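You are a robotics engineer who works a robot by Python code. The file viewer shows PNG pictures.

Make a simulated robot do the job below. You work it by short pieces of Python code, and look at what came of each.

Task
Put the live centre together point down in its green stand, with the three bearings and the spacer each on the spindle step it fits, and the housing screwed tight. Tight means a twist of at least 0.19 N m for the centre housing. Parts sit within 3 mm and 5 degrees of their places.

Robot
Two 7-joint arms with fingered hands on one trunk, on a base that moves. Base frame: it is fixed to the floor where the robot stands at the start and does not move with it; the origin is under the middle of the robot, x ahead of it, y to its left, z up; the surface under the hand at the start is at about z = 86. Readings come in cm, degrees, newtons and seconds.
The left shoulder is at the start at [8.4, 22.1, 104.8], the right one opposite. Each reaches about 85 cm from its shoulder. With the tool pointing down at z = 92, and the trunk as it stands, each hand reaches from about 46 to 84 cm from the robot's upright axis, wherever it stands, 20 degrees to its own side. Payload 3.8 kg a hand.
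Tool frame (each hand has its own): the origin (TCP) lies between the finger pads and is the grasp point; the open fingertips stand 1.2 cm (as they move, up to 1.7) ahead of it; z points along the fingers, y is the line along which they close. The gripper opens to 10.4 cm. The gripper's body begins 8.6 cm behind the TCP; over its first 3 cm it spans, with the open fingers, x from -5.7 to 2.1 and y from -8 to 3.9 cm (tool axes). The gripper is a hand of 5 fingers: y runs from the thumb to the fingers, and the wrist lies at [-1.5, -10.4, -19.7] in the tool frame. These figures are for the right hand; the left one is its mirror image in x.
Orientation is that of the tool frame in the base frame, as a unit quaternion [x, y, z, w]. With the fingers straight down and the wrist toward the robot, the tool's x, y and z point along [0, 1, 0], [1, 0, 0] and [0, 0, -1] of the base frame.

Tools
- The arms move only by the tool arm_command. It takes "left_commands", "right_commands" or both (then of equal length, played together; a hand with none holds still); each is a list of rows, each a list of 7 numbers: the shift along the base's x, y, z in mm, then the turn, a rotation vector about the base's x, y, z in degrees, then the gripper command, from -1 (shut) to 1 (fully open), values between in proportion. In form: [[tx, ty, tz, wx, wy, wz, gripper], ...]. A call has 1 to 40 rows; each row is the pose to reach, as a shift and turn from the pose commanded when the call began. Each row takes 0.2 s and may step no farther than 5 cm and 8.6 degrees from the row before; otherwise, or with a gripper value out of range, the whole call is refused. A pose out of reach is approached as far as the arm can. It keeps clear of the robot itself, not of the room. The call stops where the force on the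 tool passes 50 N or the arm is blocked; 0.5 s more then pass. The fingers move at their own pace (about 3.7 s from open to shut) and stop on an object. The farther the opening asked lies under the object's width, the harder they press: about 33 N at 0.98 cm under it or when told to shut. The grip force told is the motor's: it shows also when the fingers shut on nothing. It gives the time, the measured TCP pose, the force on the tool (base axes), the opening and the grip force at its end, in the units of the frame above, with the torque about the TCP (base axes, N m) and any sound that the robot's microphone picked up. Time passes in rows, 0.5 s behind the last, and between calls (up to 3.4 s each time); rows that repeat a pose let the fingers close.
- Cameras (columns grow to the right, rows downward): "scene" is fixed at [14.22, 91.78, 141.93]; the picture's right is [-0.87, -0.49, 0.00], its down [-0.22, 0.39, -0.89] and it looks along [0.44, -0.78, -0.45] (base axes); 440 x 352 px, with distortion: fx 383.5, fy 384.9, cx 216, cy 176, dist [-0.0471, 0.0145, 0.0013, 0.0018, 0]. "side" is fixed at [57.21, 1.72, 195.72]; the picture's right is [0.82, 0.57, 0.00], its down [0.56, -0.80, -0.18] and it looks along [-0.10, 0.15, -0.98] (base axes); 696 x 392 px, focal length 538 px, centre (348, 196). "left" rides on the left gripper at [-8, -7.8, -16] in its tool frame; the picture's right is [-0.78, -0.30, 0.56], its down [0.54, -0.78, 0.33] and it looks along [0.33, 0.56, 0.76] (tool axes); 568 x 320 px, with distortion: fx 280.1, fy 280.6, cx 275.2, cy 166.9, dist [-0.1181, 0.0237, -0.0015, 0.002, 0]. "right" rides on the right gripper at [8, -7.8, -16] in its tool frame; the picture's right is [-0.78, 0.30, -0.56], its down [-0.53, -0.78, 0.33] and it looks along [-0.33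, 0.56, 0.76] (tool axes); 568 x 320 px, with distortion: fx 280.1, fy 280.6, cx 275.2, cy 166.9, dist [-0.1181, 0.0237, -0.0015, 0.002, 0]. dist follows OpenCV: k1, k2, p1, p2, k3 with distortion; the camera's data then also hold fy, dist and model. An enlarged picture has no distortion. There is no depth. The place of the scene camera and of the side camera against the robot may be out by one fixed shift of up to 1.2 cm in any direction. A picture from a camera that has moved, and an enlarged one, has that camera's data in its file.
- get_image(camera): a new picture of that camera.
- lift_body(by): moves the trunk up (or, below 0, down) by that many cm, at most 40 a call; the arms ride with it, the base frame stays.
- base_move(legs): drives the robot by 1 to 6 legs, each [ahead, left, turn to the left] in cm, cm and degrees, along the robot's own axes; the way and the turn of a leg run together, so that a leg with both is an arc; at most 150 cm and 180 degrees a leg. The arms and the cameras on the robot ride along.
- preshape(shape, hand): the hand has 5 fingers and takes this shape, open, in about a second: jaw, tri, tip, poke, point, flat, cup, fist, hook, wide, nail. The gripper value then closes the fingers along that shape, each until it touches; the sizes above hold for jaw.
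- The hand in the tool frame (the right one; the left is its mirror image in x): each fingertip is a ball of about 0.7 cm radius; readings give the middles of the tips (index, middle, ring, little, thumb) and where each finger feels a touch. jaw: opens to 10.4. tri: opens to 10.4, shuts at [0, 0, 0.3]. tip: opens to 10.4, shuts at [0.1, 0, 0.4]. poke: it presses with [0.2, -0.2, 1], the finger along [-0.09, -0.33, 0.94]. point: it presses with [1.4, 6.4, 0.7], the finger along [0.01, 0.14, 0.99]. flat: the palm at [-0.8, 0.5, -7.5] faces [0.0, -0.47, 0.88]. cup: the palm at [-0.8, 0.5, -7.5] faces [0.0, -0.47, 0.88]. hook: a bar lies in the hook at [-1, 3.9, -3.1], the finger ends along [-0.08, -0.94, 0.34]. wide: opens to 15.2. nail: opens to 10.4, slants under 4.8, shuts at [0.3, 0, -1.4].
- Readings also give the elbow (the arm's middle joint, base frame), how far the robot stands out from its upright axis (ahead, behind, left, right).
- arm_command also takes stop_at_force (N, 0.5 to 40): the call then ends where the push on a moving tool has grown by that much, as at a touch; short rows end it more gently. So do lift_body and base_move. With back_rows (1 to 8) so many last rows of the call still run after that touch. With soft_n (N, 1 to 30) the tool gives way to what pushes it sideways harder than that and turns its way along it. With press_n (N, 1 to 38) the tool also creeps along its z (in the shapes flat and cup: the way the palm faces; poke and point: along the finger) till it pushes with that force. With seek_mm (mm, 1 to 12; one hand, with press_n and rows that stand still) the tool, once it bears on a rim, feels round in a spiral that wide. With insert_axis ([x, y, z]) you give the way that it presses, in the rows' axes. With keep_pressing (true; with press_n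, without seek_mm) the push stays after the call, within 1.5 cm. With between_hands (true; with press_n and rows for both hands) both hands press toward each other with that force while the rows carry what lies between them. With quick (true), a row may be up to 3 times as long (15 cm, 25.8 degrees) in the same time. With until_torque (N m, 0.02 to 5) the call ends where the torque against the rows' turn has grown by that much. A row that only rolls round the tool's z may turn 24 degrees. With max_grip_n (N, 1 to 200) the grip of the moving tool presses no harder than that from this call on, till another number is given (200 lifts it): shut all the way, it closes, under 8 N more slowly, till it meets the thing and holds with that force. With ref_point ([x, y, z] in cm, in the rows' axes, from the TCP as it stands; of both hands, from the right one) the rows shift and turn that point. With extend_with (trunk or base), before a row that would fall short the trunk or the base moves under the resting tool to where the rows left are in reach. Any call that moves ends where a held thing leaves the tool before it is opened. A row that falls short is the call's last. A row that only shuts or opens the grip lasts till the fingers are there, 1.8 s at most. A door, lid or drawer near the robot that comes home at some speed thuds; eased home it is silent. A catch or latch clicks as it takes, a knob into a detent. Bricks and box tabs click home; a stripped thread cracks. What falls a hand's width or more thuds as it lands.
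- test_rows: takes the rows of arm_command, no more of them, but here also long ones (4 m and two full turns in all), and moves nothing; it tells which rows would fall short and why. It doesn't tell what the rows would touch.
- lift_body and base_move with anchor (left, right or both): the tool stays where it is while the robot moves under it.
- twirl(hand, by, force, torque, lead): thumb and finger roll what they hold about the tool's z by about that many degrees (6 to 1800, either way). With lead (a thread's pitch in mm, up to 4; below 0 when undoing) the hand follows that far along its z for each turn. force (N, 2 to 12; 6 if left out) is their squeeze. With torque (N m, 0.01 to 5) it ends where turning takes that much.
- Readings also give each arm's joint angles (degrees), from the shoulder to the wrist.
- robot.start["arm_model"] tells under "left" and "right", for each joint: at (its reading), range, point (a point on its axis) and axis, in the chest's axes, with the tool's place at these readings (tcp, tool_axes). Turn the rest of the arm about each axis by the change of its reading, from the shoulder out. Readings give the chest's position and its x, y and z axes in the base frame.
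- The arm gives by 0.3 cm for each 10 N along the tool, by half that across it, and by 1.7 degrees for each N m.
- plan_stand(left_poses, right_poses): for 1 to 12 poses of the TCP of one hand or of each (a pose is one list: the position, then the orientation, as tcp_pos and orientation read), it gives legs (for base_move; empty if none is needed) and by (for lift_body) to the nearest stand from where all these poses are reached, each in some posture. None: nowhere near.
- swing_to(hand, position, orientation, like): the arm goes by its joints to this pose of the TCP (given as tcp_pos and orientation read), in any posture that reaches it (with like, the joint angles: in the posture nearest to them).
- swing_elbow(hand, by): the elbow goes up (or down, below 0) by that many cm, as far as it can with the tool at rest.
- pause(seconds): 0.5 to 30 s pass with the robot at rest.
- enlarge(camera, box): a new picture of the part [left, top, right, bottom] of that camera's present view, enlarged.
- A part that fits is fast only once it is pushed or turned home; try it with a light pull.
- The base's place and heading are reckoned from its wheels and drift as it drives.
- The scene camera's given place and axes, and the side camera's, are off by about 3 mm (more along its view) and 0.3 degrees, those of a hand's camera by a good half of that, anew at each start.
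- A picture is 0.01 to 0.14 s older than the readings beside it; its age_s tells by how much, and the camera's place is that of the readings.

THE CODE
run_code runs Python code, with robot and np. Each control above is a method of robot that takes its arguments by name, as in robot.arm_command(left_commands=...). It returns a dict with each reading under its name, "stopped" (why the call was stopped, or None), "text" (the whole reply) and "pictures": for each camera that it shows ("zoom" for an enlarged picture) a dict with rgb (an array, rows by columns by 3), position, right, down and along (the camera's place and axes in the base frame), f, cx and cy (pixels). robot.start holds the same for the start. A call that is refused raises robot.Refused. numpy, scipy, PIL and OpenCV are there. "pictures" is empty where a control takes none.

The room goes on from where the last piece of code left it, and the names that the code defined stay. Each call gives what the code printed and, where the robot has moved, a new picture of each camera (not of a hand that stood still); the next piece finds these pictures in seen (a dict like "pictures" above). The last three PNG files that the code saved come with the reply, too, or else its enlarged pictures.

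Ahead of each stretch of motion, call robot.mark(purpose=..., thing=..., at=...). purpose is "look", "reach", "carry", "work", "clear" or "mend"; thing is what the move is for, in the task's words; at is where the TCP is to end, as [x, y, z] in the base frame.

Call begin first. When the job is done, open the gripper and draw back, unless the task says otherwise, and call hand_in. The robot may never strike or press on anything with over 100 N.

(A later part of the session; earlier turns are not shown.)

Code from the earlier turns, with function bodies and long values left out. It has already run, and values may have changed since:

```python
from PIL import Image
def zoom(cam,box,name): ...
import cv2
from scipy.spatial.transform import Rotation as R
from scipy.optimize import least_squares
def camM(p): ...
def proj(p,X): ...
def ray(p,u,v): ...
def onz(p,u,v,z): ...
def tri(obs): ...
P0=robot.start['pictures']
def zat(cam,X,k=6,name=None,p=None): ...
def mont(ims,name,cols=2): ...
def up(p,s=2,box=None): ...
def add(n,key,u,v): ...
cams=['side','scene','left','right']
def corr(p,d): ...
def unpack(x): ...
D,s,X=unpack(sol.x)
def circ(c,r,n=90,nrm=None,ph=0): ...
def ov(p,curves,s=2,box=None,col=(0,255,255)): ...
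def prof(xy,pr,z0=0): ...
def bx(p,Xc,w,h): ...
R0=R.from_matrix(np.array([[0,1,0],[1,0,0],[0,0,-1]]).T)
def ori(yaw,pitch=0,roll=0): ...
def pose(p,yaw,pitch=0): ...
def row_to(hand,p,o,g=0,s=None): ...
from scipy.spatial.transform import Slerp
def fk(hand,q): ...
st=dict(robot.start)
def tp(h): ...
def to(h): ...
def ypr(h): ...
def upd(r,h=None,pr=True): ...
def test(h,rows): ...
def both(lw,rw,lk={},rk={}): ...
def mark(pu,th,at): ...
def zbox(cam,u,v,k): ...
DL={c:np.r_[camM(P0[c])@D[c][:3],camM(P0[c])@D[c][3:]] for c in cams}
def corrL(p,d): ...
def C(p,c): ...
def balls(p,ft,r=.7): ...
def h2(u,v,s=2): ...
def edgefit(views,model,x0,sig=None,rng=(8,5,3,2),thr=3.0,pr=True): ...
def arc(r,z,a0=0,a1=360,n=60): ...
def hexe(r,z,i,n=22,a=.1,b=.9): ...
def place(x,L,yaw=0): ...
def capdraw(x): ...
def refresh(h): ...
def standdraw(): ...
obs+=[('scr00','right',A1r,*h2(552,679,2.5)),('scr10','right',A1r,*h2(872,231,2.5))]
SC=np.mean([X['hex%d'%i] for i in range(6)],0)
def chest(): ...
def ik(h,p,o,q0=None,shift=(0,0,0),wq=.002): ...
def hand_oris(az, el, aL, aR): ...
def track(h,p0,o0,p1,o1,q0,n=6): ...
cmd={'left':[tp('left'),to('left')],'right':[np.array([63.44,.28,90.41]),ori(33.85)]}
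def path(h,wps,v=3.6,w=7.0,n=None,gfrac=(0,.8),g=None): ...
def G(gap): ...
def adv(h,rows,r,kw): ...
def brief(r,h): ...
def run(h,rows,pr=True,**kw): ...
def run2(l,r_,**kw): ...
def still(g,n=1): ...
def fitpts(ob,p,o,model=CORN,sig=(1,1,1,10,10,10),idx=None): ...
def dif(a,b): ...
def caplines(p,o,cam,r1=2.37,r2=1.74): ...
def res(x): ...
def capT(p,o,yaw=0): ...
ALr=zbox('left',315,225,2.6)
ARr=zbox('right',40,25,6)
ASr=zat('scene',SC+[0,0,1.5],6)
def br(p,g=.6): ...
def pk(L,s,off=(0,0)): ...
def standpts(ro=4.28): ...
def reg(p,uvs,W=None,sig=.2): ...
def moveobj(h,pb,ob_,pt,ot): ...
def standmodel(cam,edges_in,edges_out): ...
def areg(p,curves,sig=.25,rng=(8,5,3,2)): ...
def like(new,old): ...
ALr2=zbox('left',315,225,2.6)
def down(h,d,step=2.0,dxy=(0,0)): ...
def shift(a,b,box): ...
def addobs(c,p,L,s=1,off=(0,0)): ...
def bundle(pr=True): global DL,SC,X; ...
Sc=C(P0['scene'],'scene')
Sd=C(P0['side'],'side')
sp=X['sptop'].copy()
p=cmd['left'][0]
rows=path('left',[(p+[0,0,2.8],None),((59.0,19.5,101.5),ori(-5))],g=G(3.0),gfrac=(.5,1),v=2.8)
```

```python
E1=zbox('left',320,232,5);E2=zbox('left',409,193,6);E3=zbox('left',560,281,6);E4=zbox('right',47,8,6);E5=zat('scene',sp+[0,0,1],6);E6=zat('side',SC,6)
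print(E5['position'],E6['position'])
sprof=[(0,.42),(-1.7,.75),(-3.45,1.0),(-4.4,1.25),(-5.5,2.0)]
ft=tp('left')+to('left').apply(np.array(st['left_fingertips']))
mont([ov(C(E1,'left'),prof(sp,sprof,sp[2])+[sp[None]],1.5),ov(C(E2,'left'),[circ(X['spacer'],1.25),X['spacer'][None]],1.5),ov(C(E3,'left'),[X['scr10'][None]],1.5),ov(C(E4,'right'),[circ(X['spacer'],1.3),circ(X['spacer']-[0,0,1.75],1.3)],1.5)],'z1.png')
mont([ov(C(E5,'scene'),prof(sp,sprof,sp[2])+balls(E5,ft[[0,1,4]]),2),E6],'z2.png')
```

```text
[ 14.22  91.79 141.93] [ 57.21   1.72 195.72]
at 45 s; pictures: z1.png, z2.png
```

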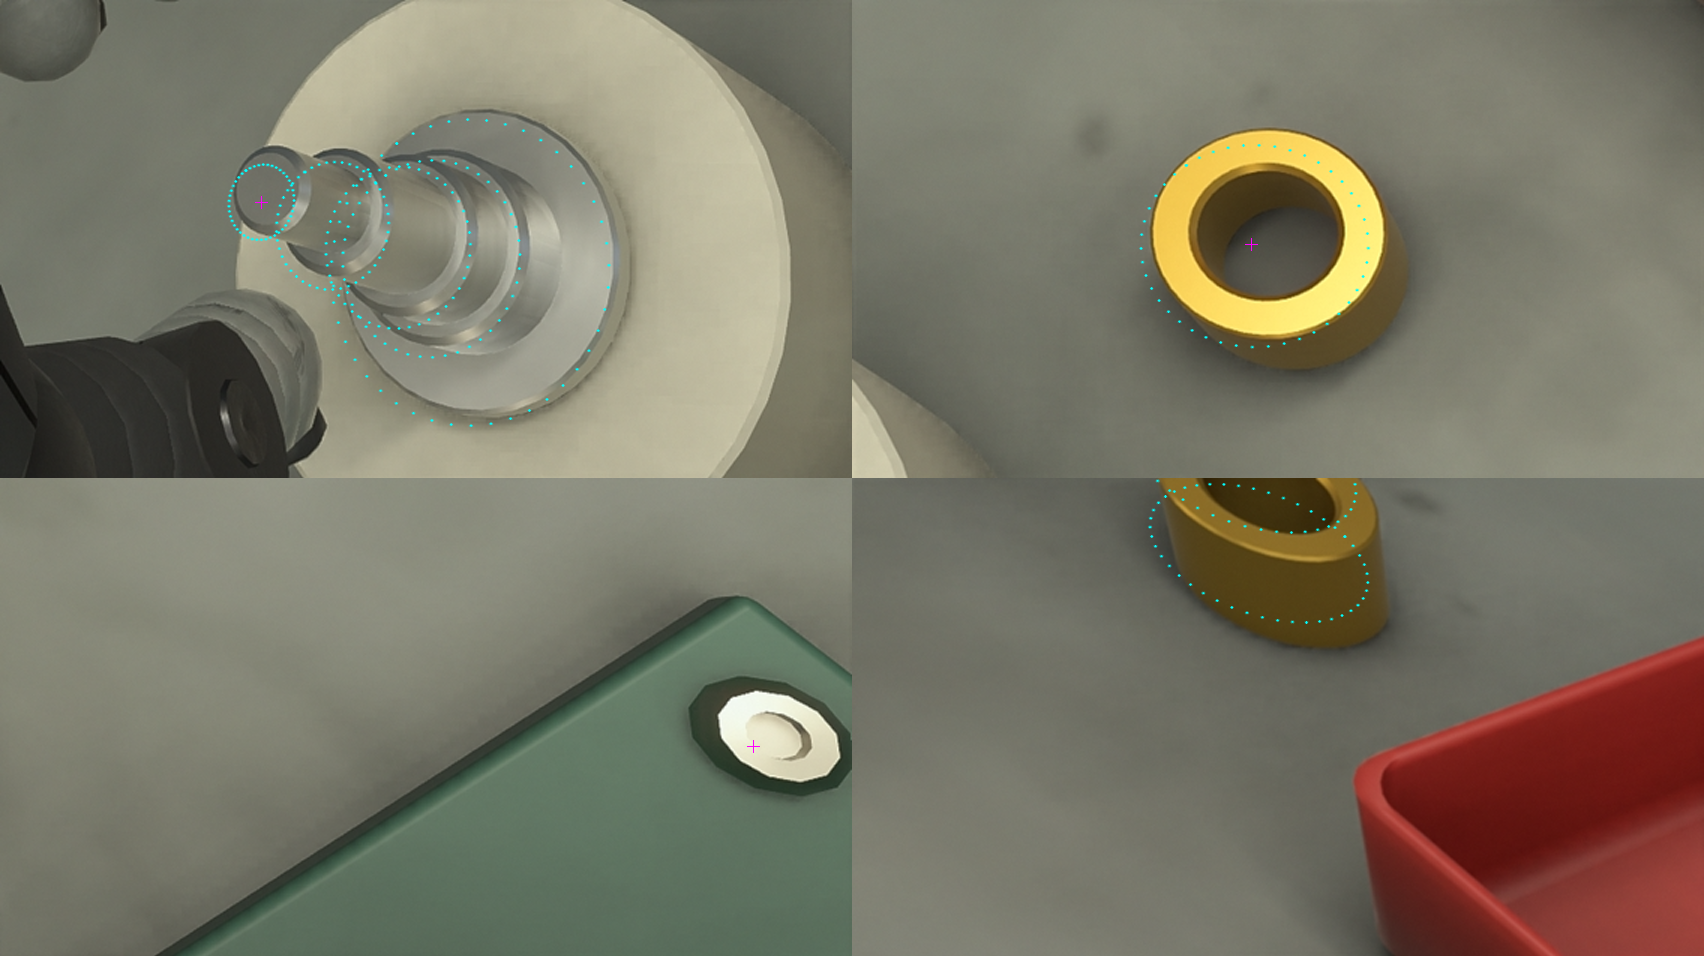

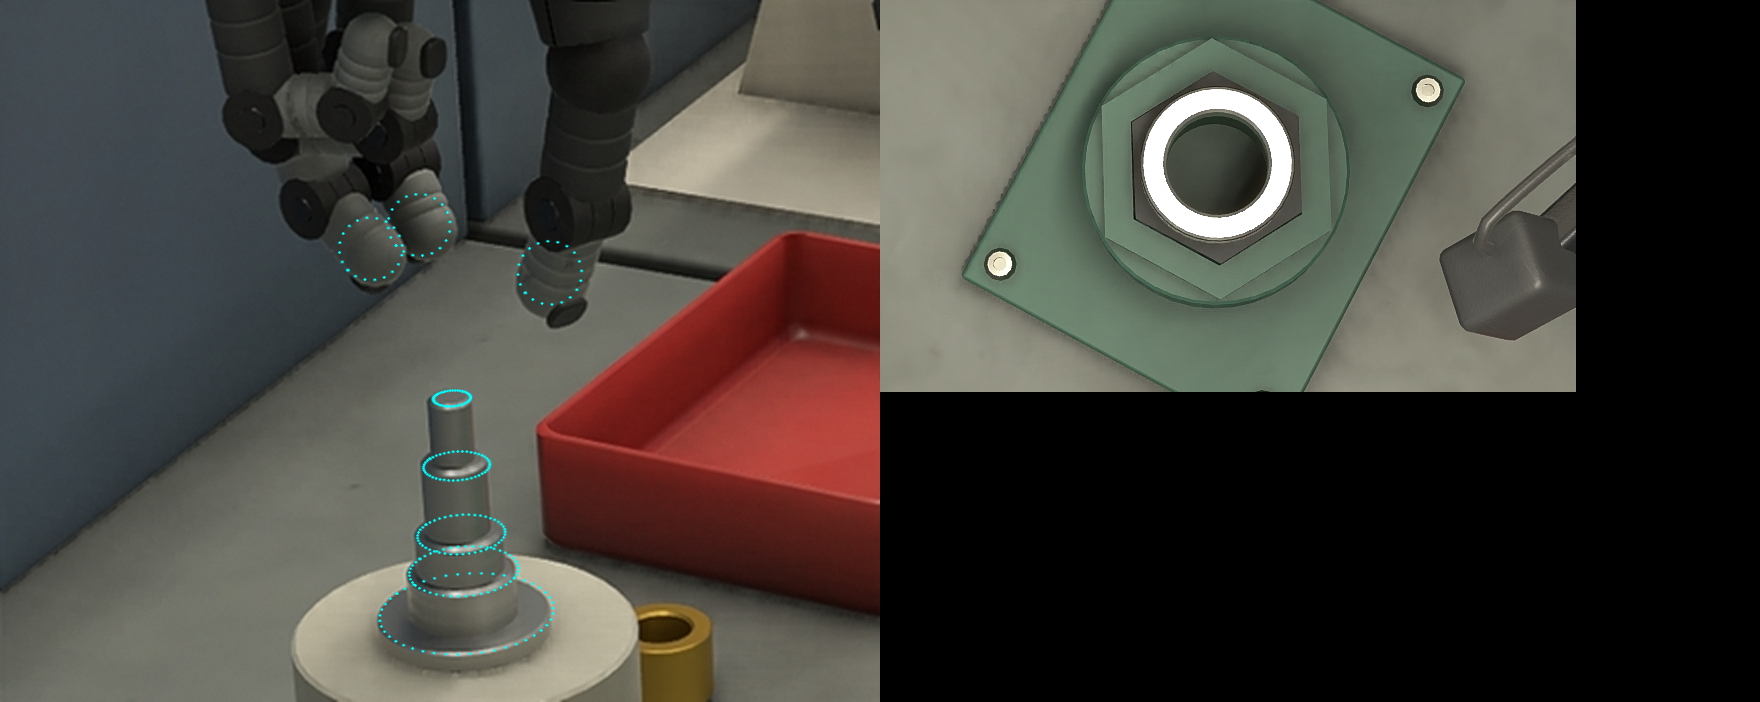

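```python
def regm(L,sig=(.4,.4,.1)):
    s_=least_squares(lambda x:np.r_[np.concatenate([proj(p,W+x)[0]-uv for p,W,uv in L])/1.5,x/np.array(sig)],np.zeros(3));print('off',s_.x,s_.fun.round(1));return s_.x
offL=regm([(C(E1,'left'),sp,h2(266,189,1.5)),(C(E2,'left'),X['spacer'],h2(416,232,1.5)),(C(E3,'left'),X['scr10'],h2(779,258,1.5))])
offR=regm([(C(E4,'right'),X['spacer'],proj(C(E4,'right'),X['spacer'])[0]+[20/1.5,26/1.5])])
OFF={'left':offL+cmd['left'][0]-tp('left'),'right':offR+cmd['right'][0]-tp('right')};print(OFF)
OFF['left'][2]=np.clip(OFF['left'][2],-.1,.05)
o=ori(-5);tgt=sp+OFF['left']-[0,0,2.05]-o.apply([0,.1,0])
mark('reach','spindle',tgt)
rows=path('left',[(tgt+[0,0,3.2],o),(tgt,o)],v=1.8,g=G(2.5))
if test('left',rows):
    r=run('left',rows,pr=False)
    if not r['stopped']:
        c0=zbox('left',285,222,4)
        r=run('left',still(-1,3),max_grip_n=26)
        c1=zbox('left',285,222,4)
        mont([up(c0,1.5),up(c1,1.5),up(zat('scene',sp-[0,0,2],6),2)],'z1.png')
```

```text
off [ 0.001 -0.209  0.131] [ 1.4  0.2 -1.5 -0.3  0.2  0.2  0.  -0.5  1.3]
off [-0.057 -0.435 -0.026] [-0.  -0.1 -0.1 -1.1 -0.3]
{'left': array([ 0.053, -0.161,  0.104]), 'right': array([-0.026, -0.357, -0.056])}
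6 every row is in reach
left t 49.0 ypr [-5.106 -0.077  0.085] cmd [72.327 16.702 95.756]
   tcp_pos [72.15, 16.68, 95.81]
   wrist_force [-0.3, -0.9, -0.8]
   mean force [0.03, -0.13, 0.24]
   ft_torque [0.01, -0.06, 0.0]
   finger_gap 0.83
   gripper_force 18.2
   fingertips [[-0.93, 1.1, 0.32], [1.06, 1.41, 0.38], [2.44, -0.69, -6.27], [3.57, -0.65, -6.8], [-0.03, -0.68, 0.17]]
   touch [[-0.57, 0.88, 0.28], [0.58, 1.15, 0.34], None, None, [0.06, -0.18, 0.22]]
   joint angles [-41.6, 124.3, 68.0, 107.0, 82.0, -64.6, 49.0]
at 49 s; pictures: scene, left, side, z1.png
```

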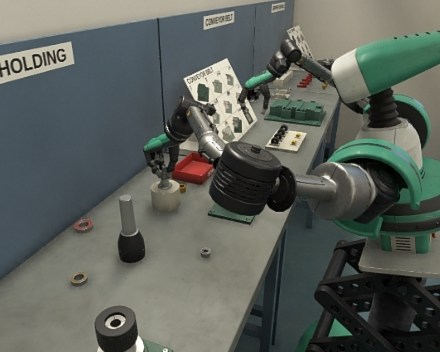

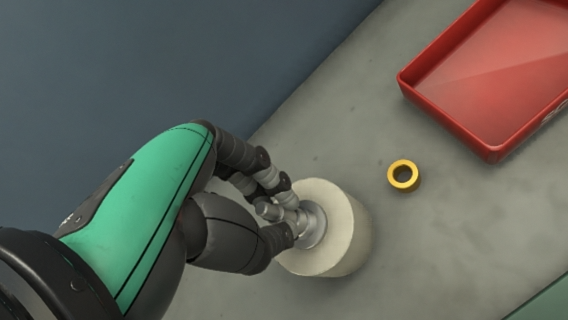

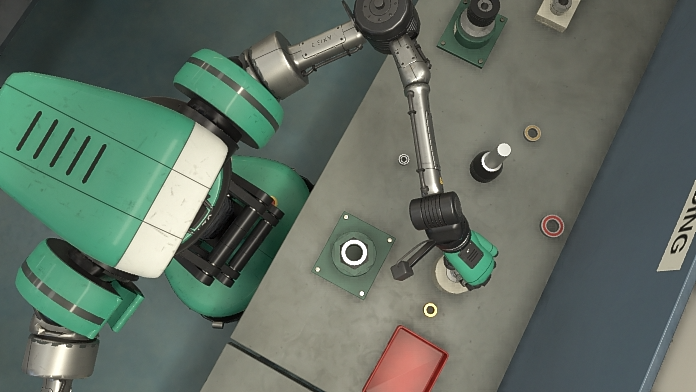

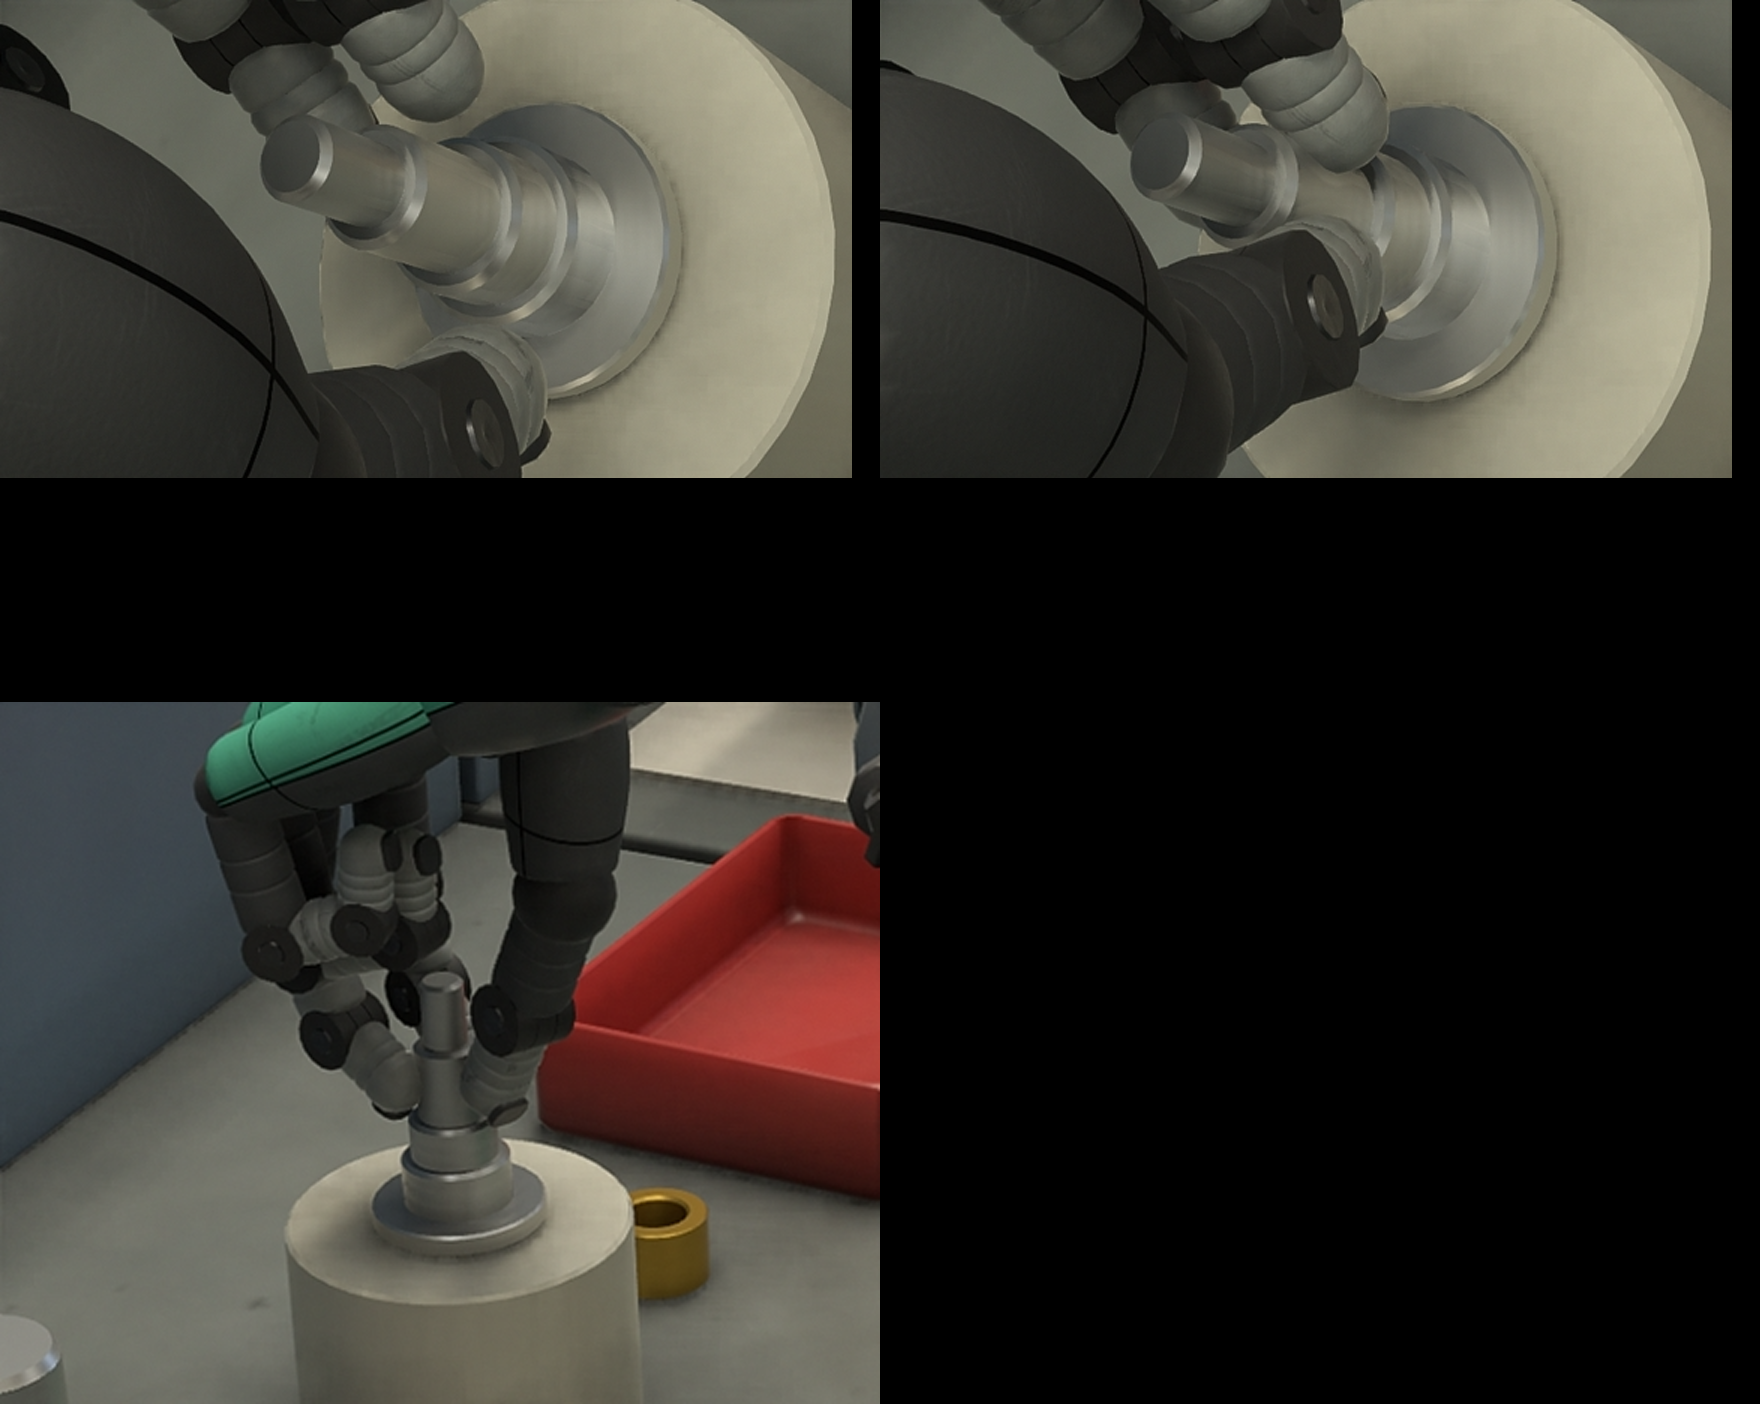

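```python
p=cmd['left'][0];spg=p-sp
mark('carry','spindle',SC+OFF['left']+[0,0,6])
rows=path('left',[(p+[0,0,8],None)],n=10)
if test('left',rows):
    r=run('left',rows)
    c2=zbox('left',285,222,4);S2=C(zat('scene',sp+[0,0,2.5],6),'scene')
    mont([up(c1,1.5),up(c2,1.5),ov(S2,prof(sp,sprof,sp[2]+8)+[np.array([sp+[0,0,8],sp-[0,0,6]])],2),up(zbox('left',320,232,4),1.5)],'z1.png')
```

```text
10 every row is in reach
left t 51.5 ypr [-5.106  0.085  0.077] cmd [ 72.327  16.702 103.756]
   tcp_pos [72.19, 16.9, 103.79]
   wrist_force [-0.6, 0.4, -3.9]
   ft_torque [-0.03, -0.04, 0.02]
   finger_gap 0.77
   gripper_force 25.8
   fingertips [[-0.81, 0.87, 0.37], [0.33, 1.62, 0.46], [2.46, -0.37, -6.65], [3.66, -0.61, -7.1], [-0.03, -0.68, 0.17]]
   touch [[-0.52, 0.76, 0.36], [0.29, 1.22, 0.35], None, None, [0.15, -0.22, 0.2]]
   joint angles [-35.9, 127.5, 72.6, 100.0, 90.5, -72.2, 42.9]
at 51 s; pictures: scene, left, side, z1.png
```

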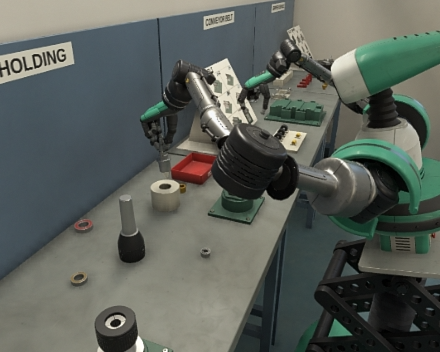

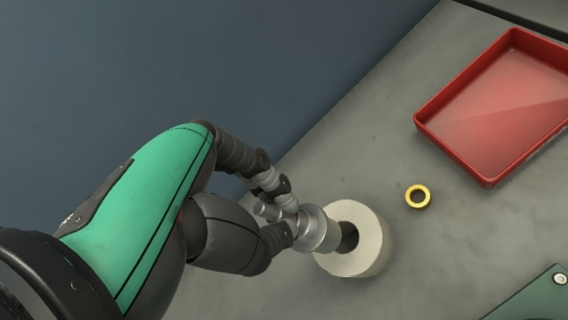

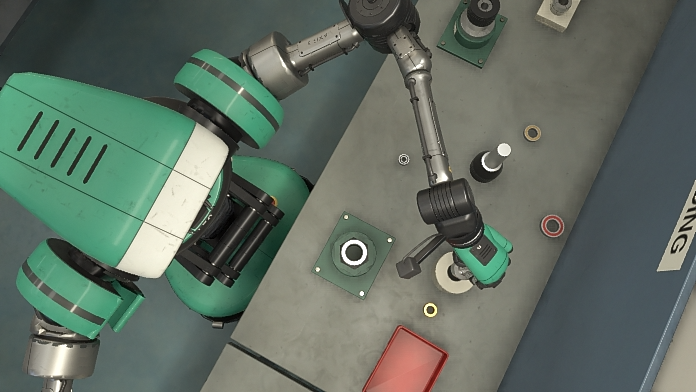

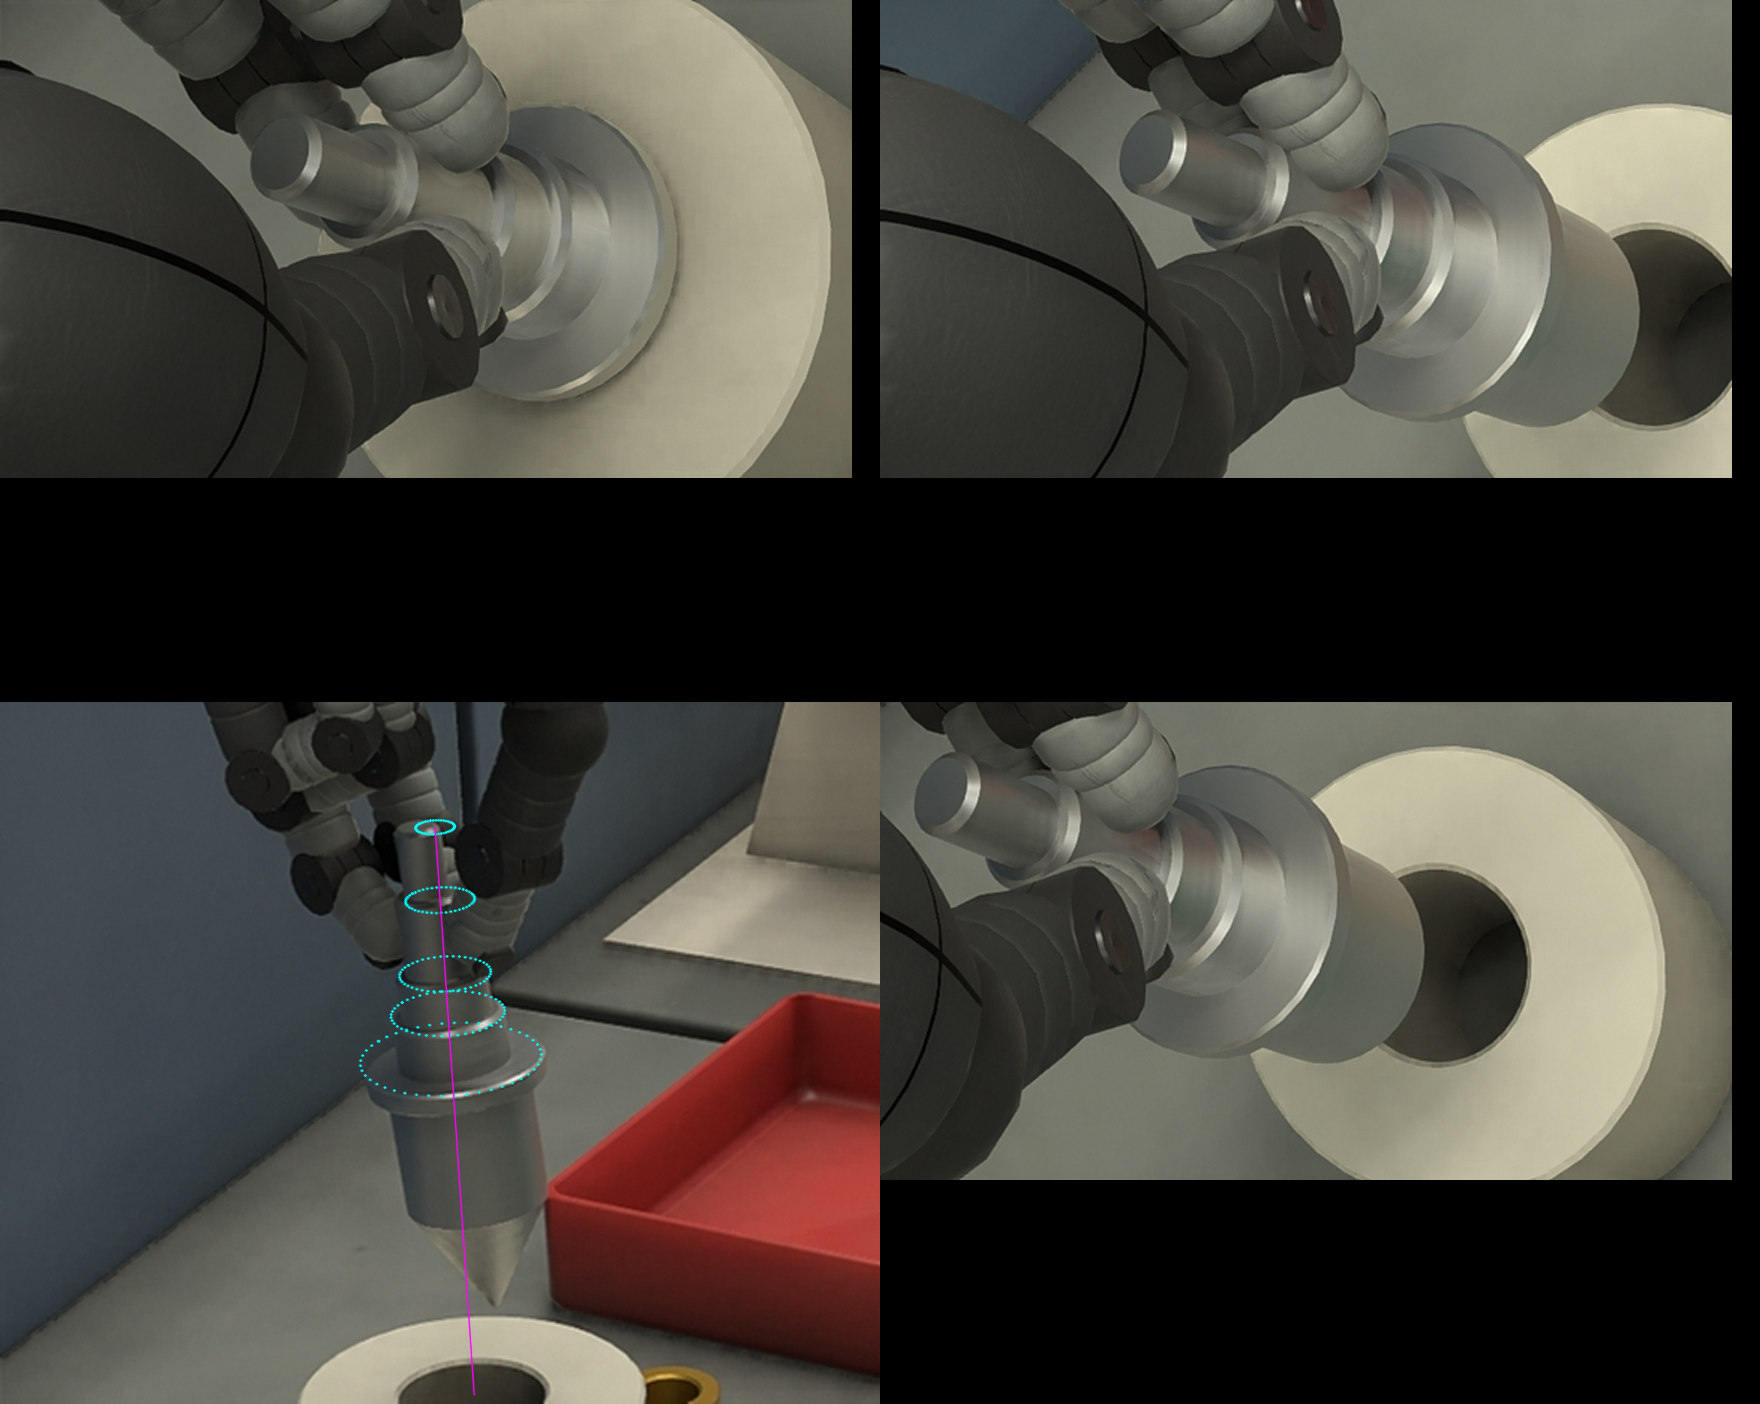

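```python
r=robot.pause(seconds=.5);upd(r,'left',False);brief(r,'left')
c3=zbox('left',285,222,4);S3=C(zat('scene',sp+[0,0,2.5],6),'scene')
print(shift(c2,c3,(150,65,215,135)),shift(c2,c3,(380,90,500,270)),shift(S2,S3,(205,230,268,303)))
mont([up(br(c3),2),up(dict(c3,rgb=dif(c2,c3)),2)],'z1.png',1);mont([up(br(S3),4,[150,40,320,320])],'z2.png',1)
```

```text
left t 52.0 ypr [-5.106  0.     0.   ] cmd [ 72.327  16.702 103.756]
   tcp_pos [72.25, 16.9, 103.77]
   wrist_force [0.5, 0.4, -4.2]
   mean force [0.23, 0.22, -3.7]
   ft_torque [0.02, 0.01, -0.02]
   finger_gap 0.76
   gripper_force 25.9
   fingertips [[-0.91, 0.84, 0.38], [0.61, 1.63, 0.43], [2.46, -0.37, -6.65], [3.66, -0.61, -7.1], [-0.12, -0.57, 0.17]]
   touch [[-0.54, 0.77, 0.32], [0.39, 1.28, 0.44], None, None, [0.01, -0.22, 0.23]]
   joint angles [-36.0, 127.6, 72.6, 99.8, 90.6, -72.1, 42.8]
(np.float64(0.15000000000000036), np.float64(1.5500000000000007), np.float32(0.8879508)) (np.float64(0.15000000000000036), np.float64(-1.25), np.float32(0.845527)) (np.float64(-0.5499999999999998), np.float64(0.05000000000000071), np.float32(0.91277933))
at 52 s; pictures: scene, side, z1.png, z2.png
```

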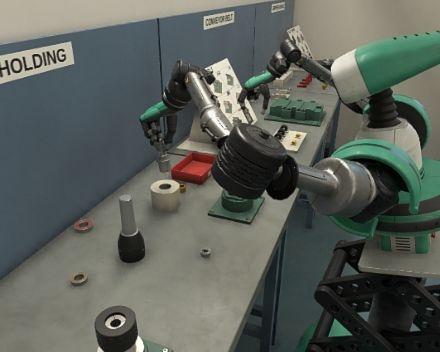

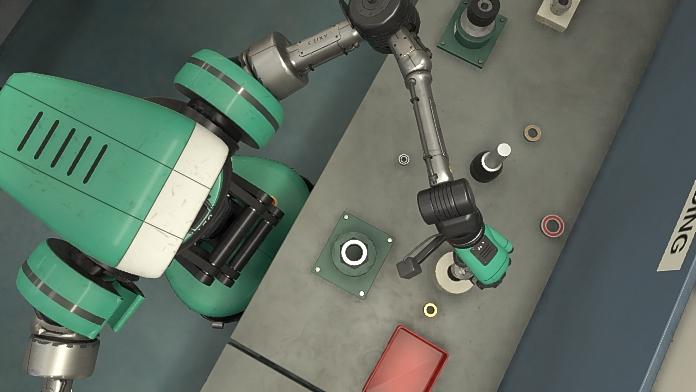

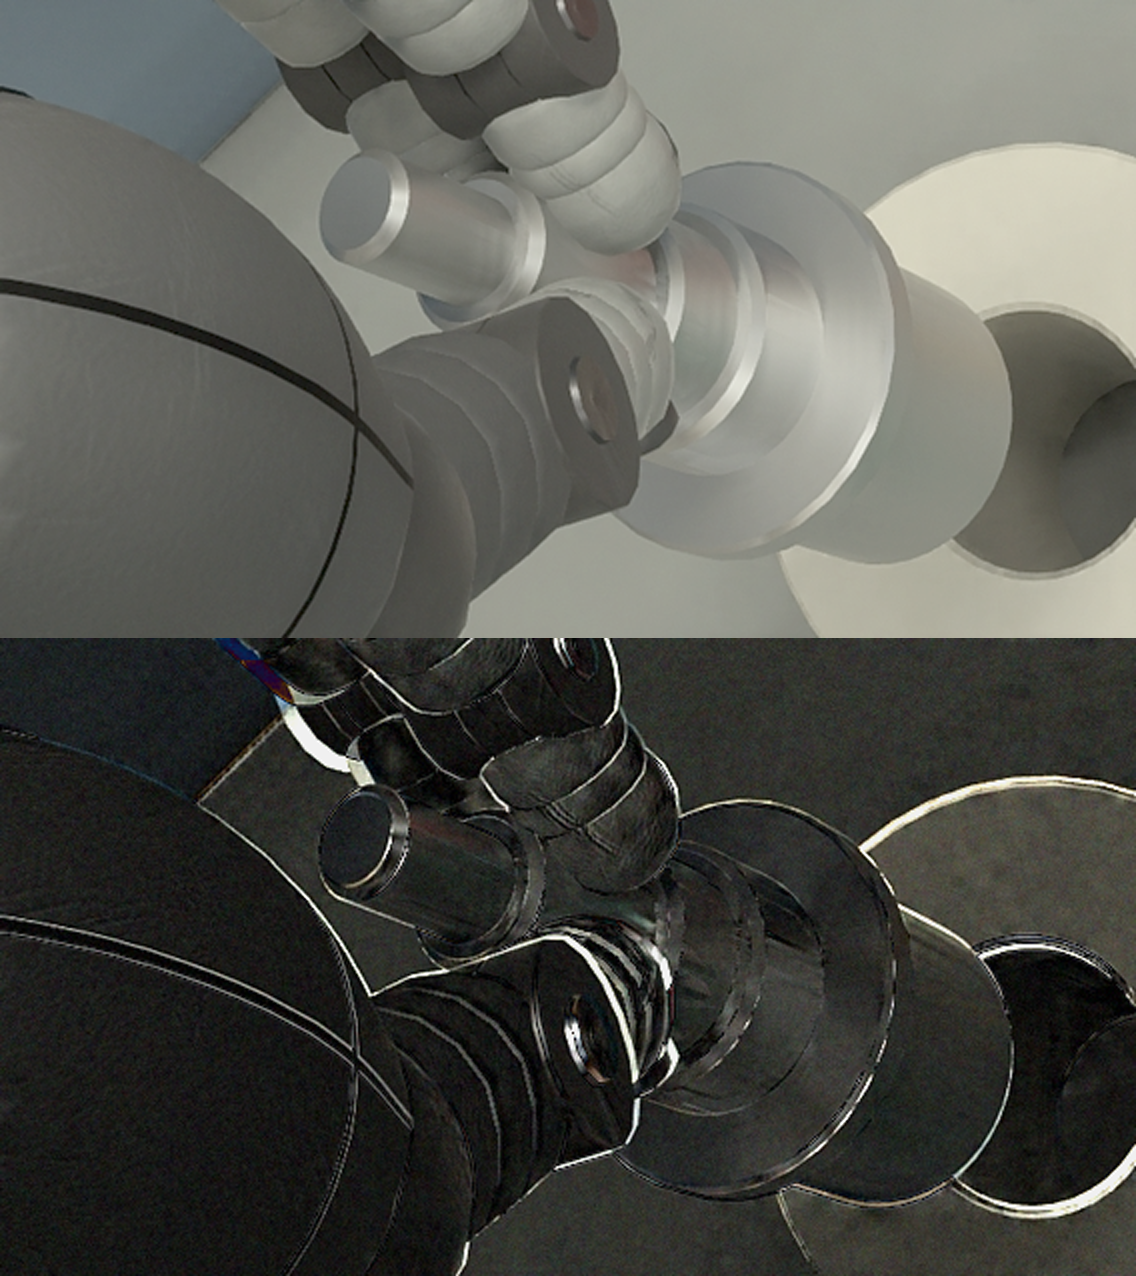

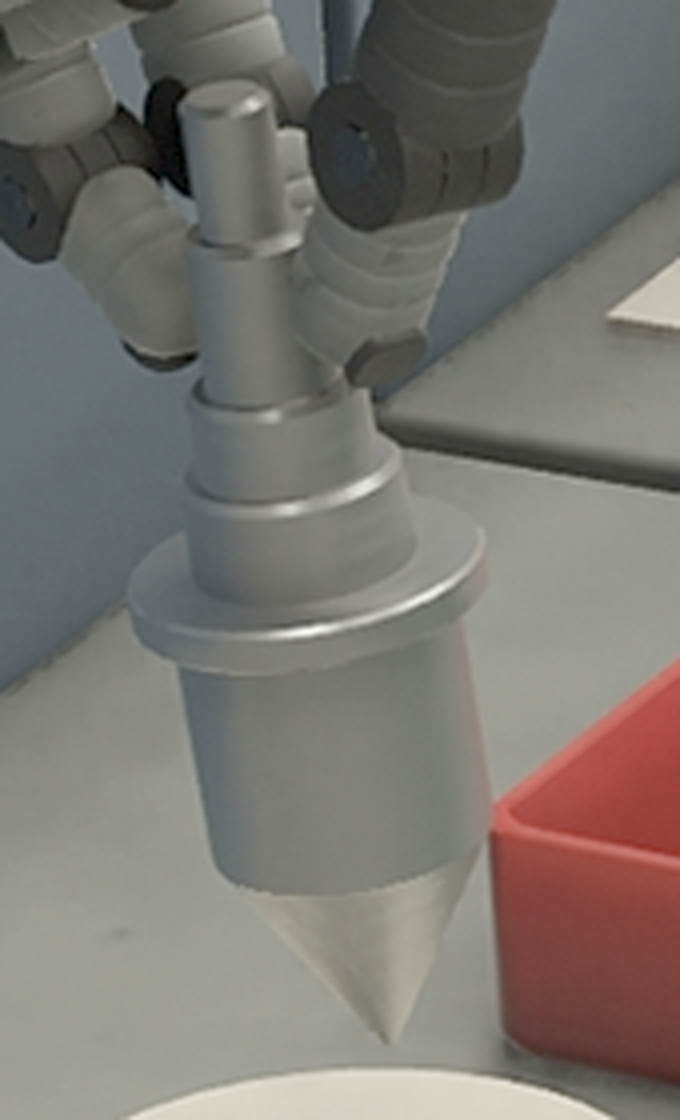

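```python
refresh('left')
def W(p,h):  # hand camera in the fixed cameras' frame, using the commanded pose
    q=C(p,h);q['position']=q['position']+cmd[h][0]-tp(h)-OFF[h];return q
def cdist(p,curve,uvs):
    uv=proj(p,curve);out=[]
    for q in uvs:
        i=np.linalg.norm(uv[:-1]-q,axis=1).argmin();t=uv[i+1]-uv[i-1 if i else -2];t/=np.linalg.norm(t);out.append(t[0]*(q-uv[i])[1]-t[1]*(q-uv[i])[0])
    return np.array(out)
V1=W(c3,'left')
def res(x):
    top=x[:3];tip=place(x,[[0,0,-x[5]]])
    return np.r_[proj(V1,top+x[6:9])[0]-h2(356,207),proj(S3,top)[0]-pk([(224,96)],4,(150,40))[0],proj(S3,tip)[0]-pk([(391,1045)],4,(150,40))[0],
      cdist(V1,place(x,circ([0,0,-5.55],2.0,180))+x[6:9],pk([(737,162),(850,210),(896,335),(860,470),(760,548),(660,541)],2)),x[6:9]/.1]
s_=least_squares(res,np.r_[sp+[0,0,8],0,0,11.5,0,0,0]);x=s_.x;print(x,s_.fun.round(1))
osn=R.from_rotvec([x[3],x[4],0],degrees=True);Lsp=x[5]
CT=SC+[0,0,2.0]   # top of the cap's collar
p1,o1=moveobj('left',x[:3]+OFF['left'],osn,CT+OFF['left']+[0,0,Lsp+.3],R.identity())
print(p1,(o1*R0.inv()).as_euler('ZYX',degrees=True))
assert np.hypot(x[3],x[4])<8
p=cmd['left'][0]
rows=path('left',[((p+p1)/2+[0,0,1.2],Slerp([0,1],R.concatenate([cmd['left'][1],o1]))(.6)),(p1+[.8,.4,.8],o1),(p1,o1)],v=2.0)
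if test('left',rows+[(np.array(rows[-1])-[0,0,60,0,0,0,0]).tolist()]):
    r=run('left',rows)
    refresh('left');c4=zbox('left',285,222,4);c5=zbox('left',320,235,3)
    cv=prof(CT,sprof+[(-9,1.6)],CT[2]+Lsp+.3)+[circ(CT,1.74),circ(CT,2.37),circ(SC,4.28,6,ph=7.1)]
    mont([ov(br(W(c5,'left')),cv,2.5)],'z1.png',1);mont([ov(br(C(zat('scene',CT+[0,0,3],6),'scene')),cv,1.5),ov(br(C(zat('side',CT,6),'side')),cv,1.5)],'z2.png')
```

```text
left now [ 72.216  16.86  103.629] [-5.046  0.212  0.129] moved [-0.034 -0.04  -0.141]
[ 72.769  17.188 105.717  -2.664   5.291  11.596  -0.036  -0.023  -0.01 ] [ 0.8  0.5 -0.5  0.2  0.7 -0.1 -0.4 -1.4 -0.3  1.7  0.4 -2.  -0.4 -0.2
 -0.1]
[ 54.023   8.176 102.97 ] [-5.137 -5.036  3.123]
14 every row is in reach
left t 54.6 ypr [-4.928 -5.059  3.141] cmd [ 54.38   8.5  103.58]
   tcp_pos [54.38, 8.5, 103.58]
   wrist_force [-0.4, 0.7, -0.6]
   ft_torque [0.01, 0.0, 0.05]
   finger_gap 0.01
   gripper_force 2.9
   fingertips [[-0.82, 1.12, 0.53], [0.93, 0.14, 0.28], [2.47, -0.76, -5.79], [3.65, -0.79, -6.43], [-0.54, 0.09, 0.09]]
   joint angles [-23.6, 123.9, 79.0, 136.4, 91.2, -83.1, 74.3]
  >> stopped in row 12 (left hand): the held thing left the tool; the commanded pose is now the measured one
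left now [ 54.589   8.589 103.677] [-4.984 -5.063  3.025] moved [0.209 0.089 0.097]
at 55 s; pictures: scene, left, side, z1.png
```

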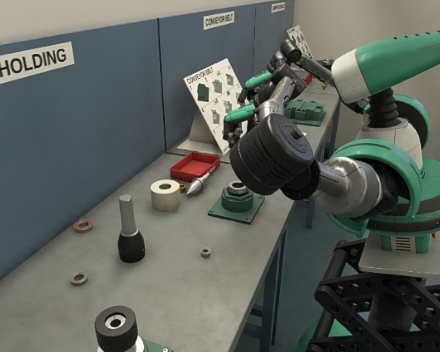

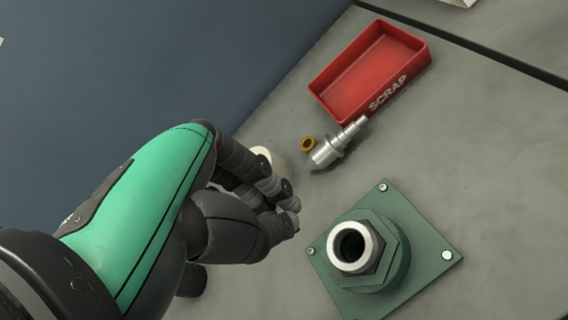

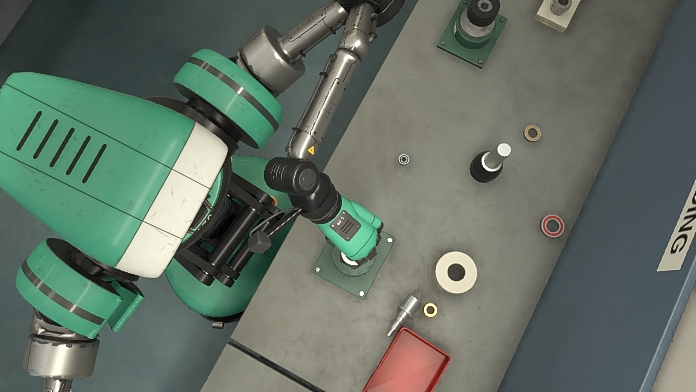

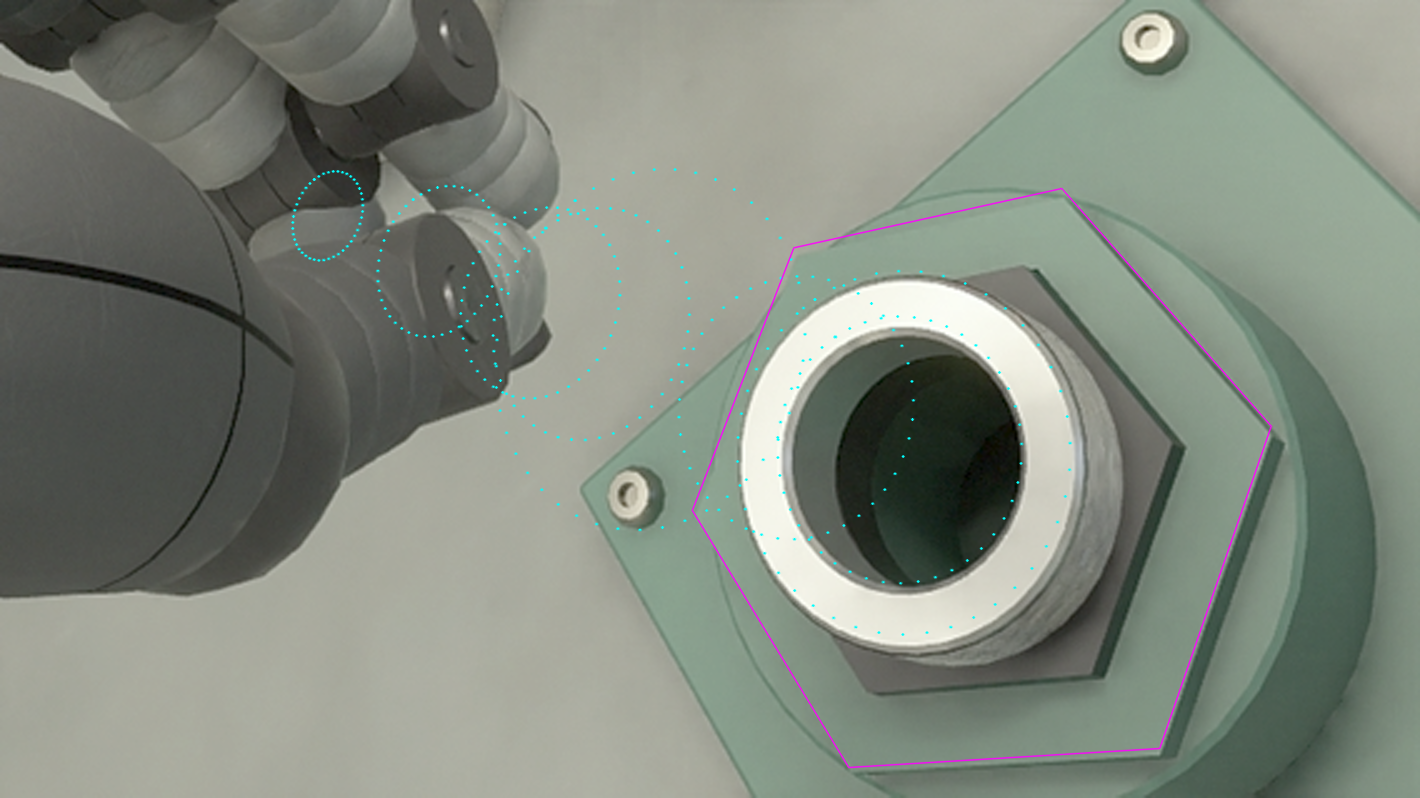

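```python
Ps={c:robot.get_image(camera=c)['pictures'][c] for c in cams}
g=np.array([68.5,4,88])
B={c:zat(c,g,4.5,p=Ps[c]) for c in ['side','scene','left','right']}
mont([B[c] for c in B],'z1.png');mont([Ps['side'],Ps['scene'],Ps['left'],Ps['right']],'z2.png')
d=np.abs(Ps['side']['rgb'].astype(int)-P0['side']['rgb']).sum(-1).clip(0,255).astype(np.uint8);Image.fromarray(d).save('z3.png')
```

```text
at 55 s; pictures: z1.png, z2.png, z3.png
```

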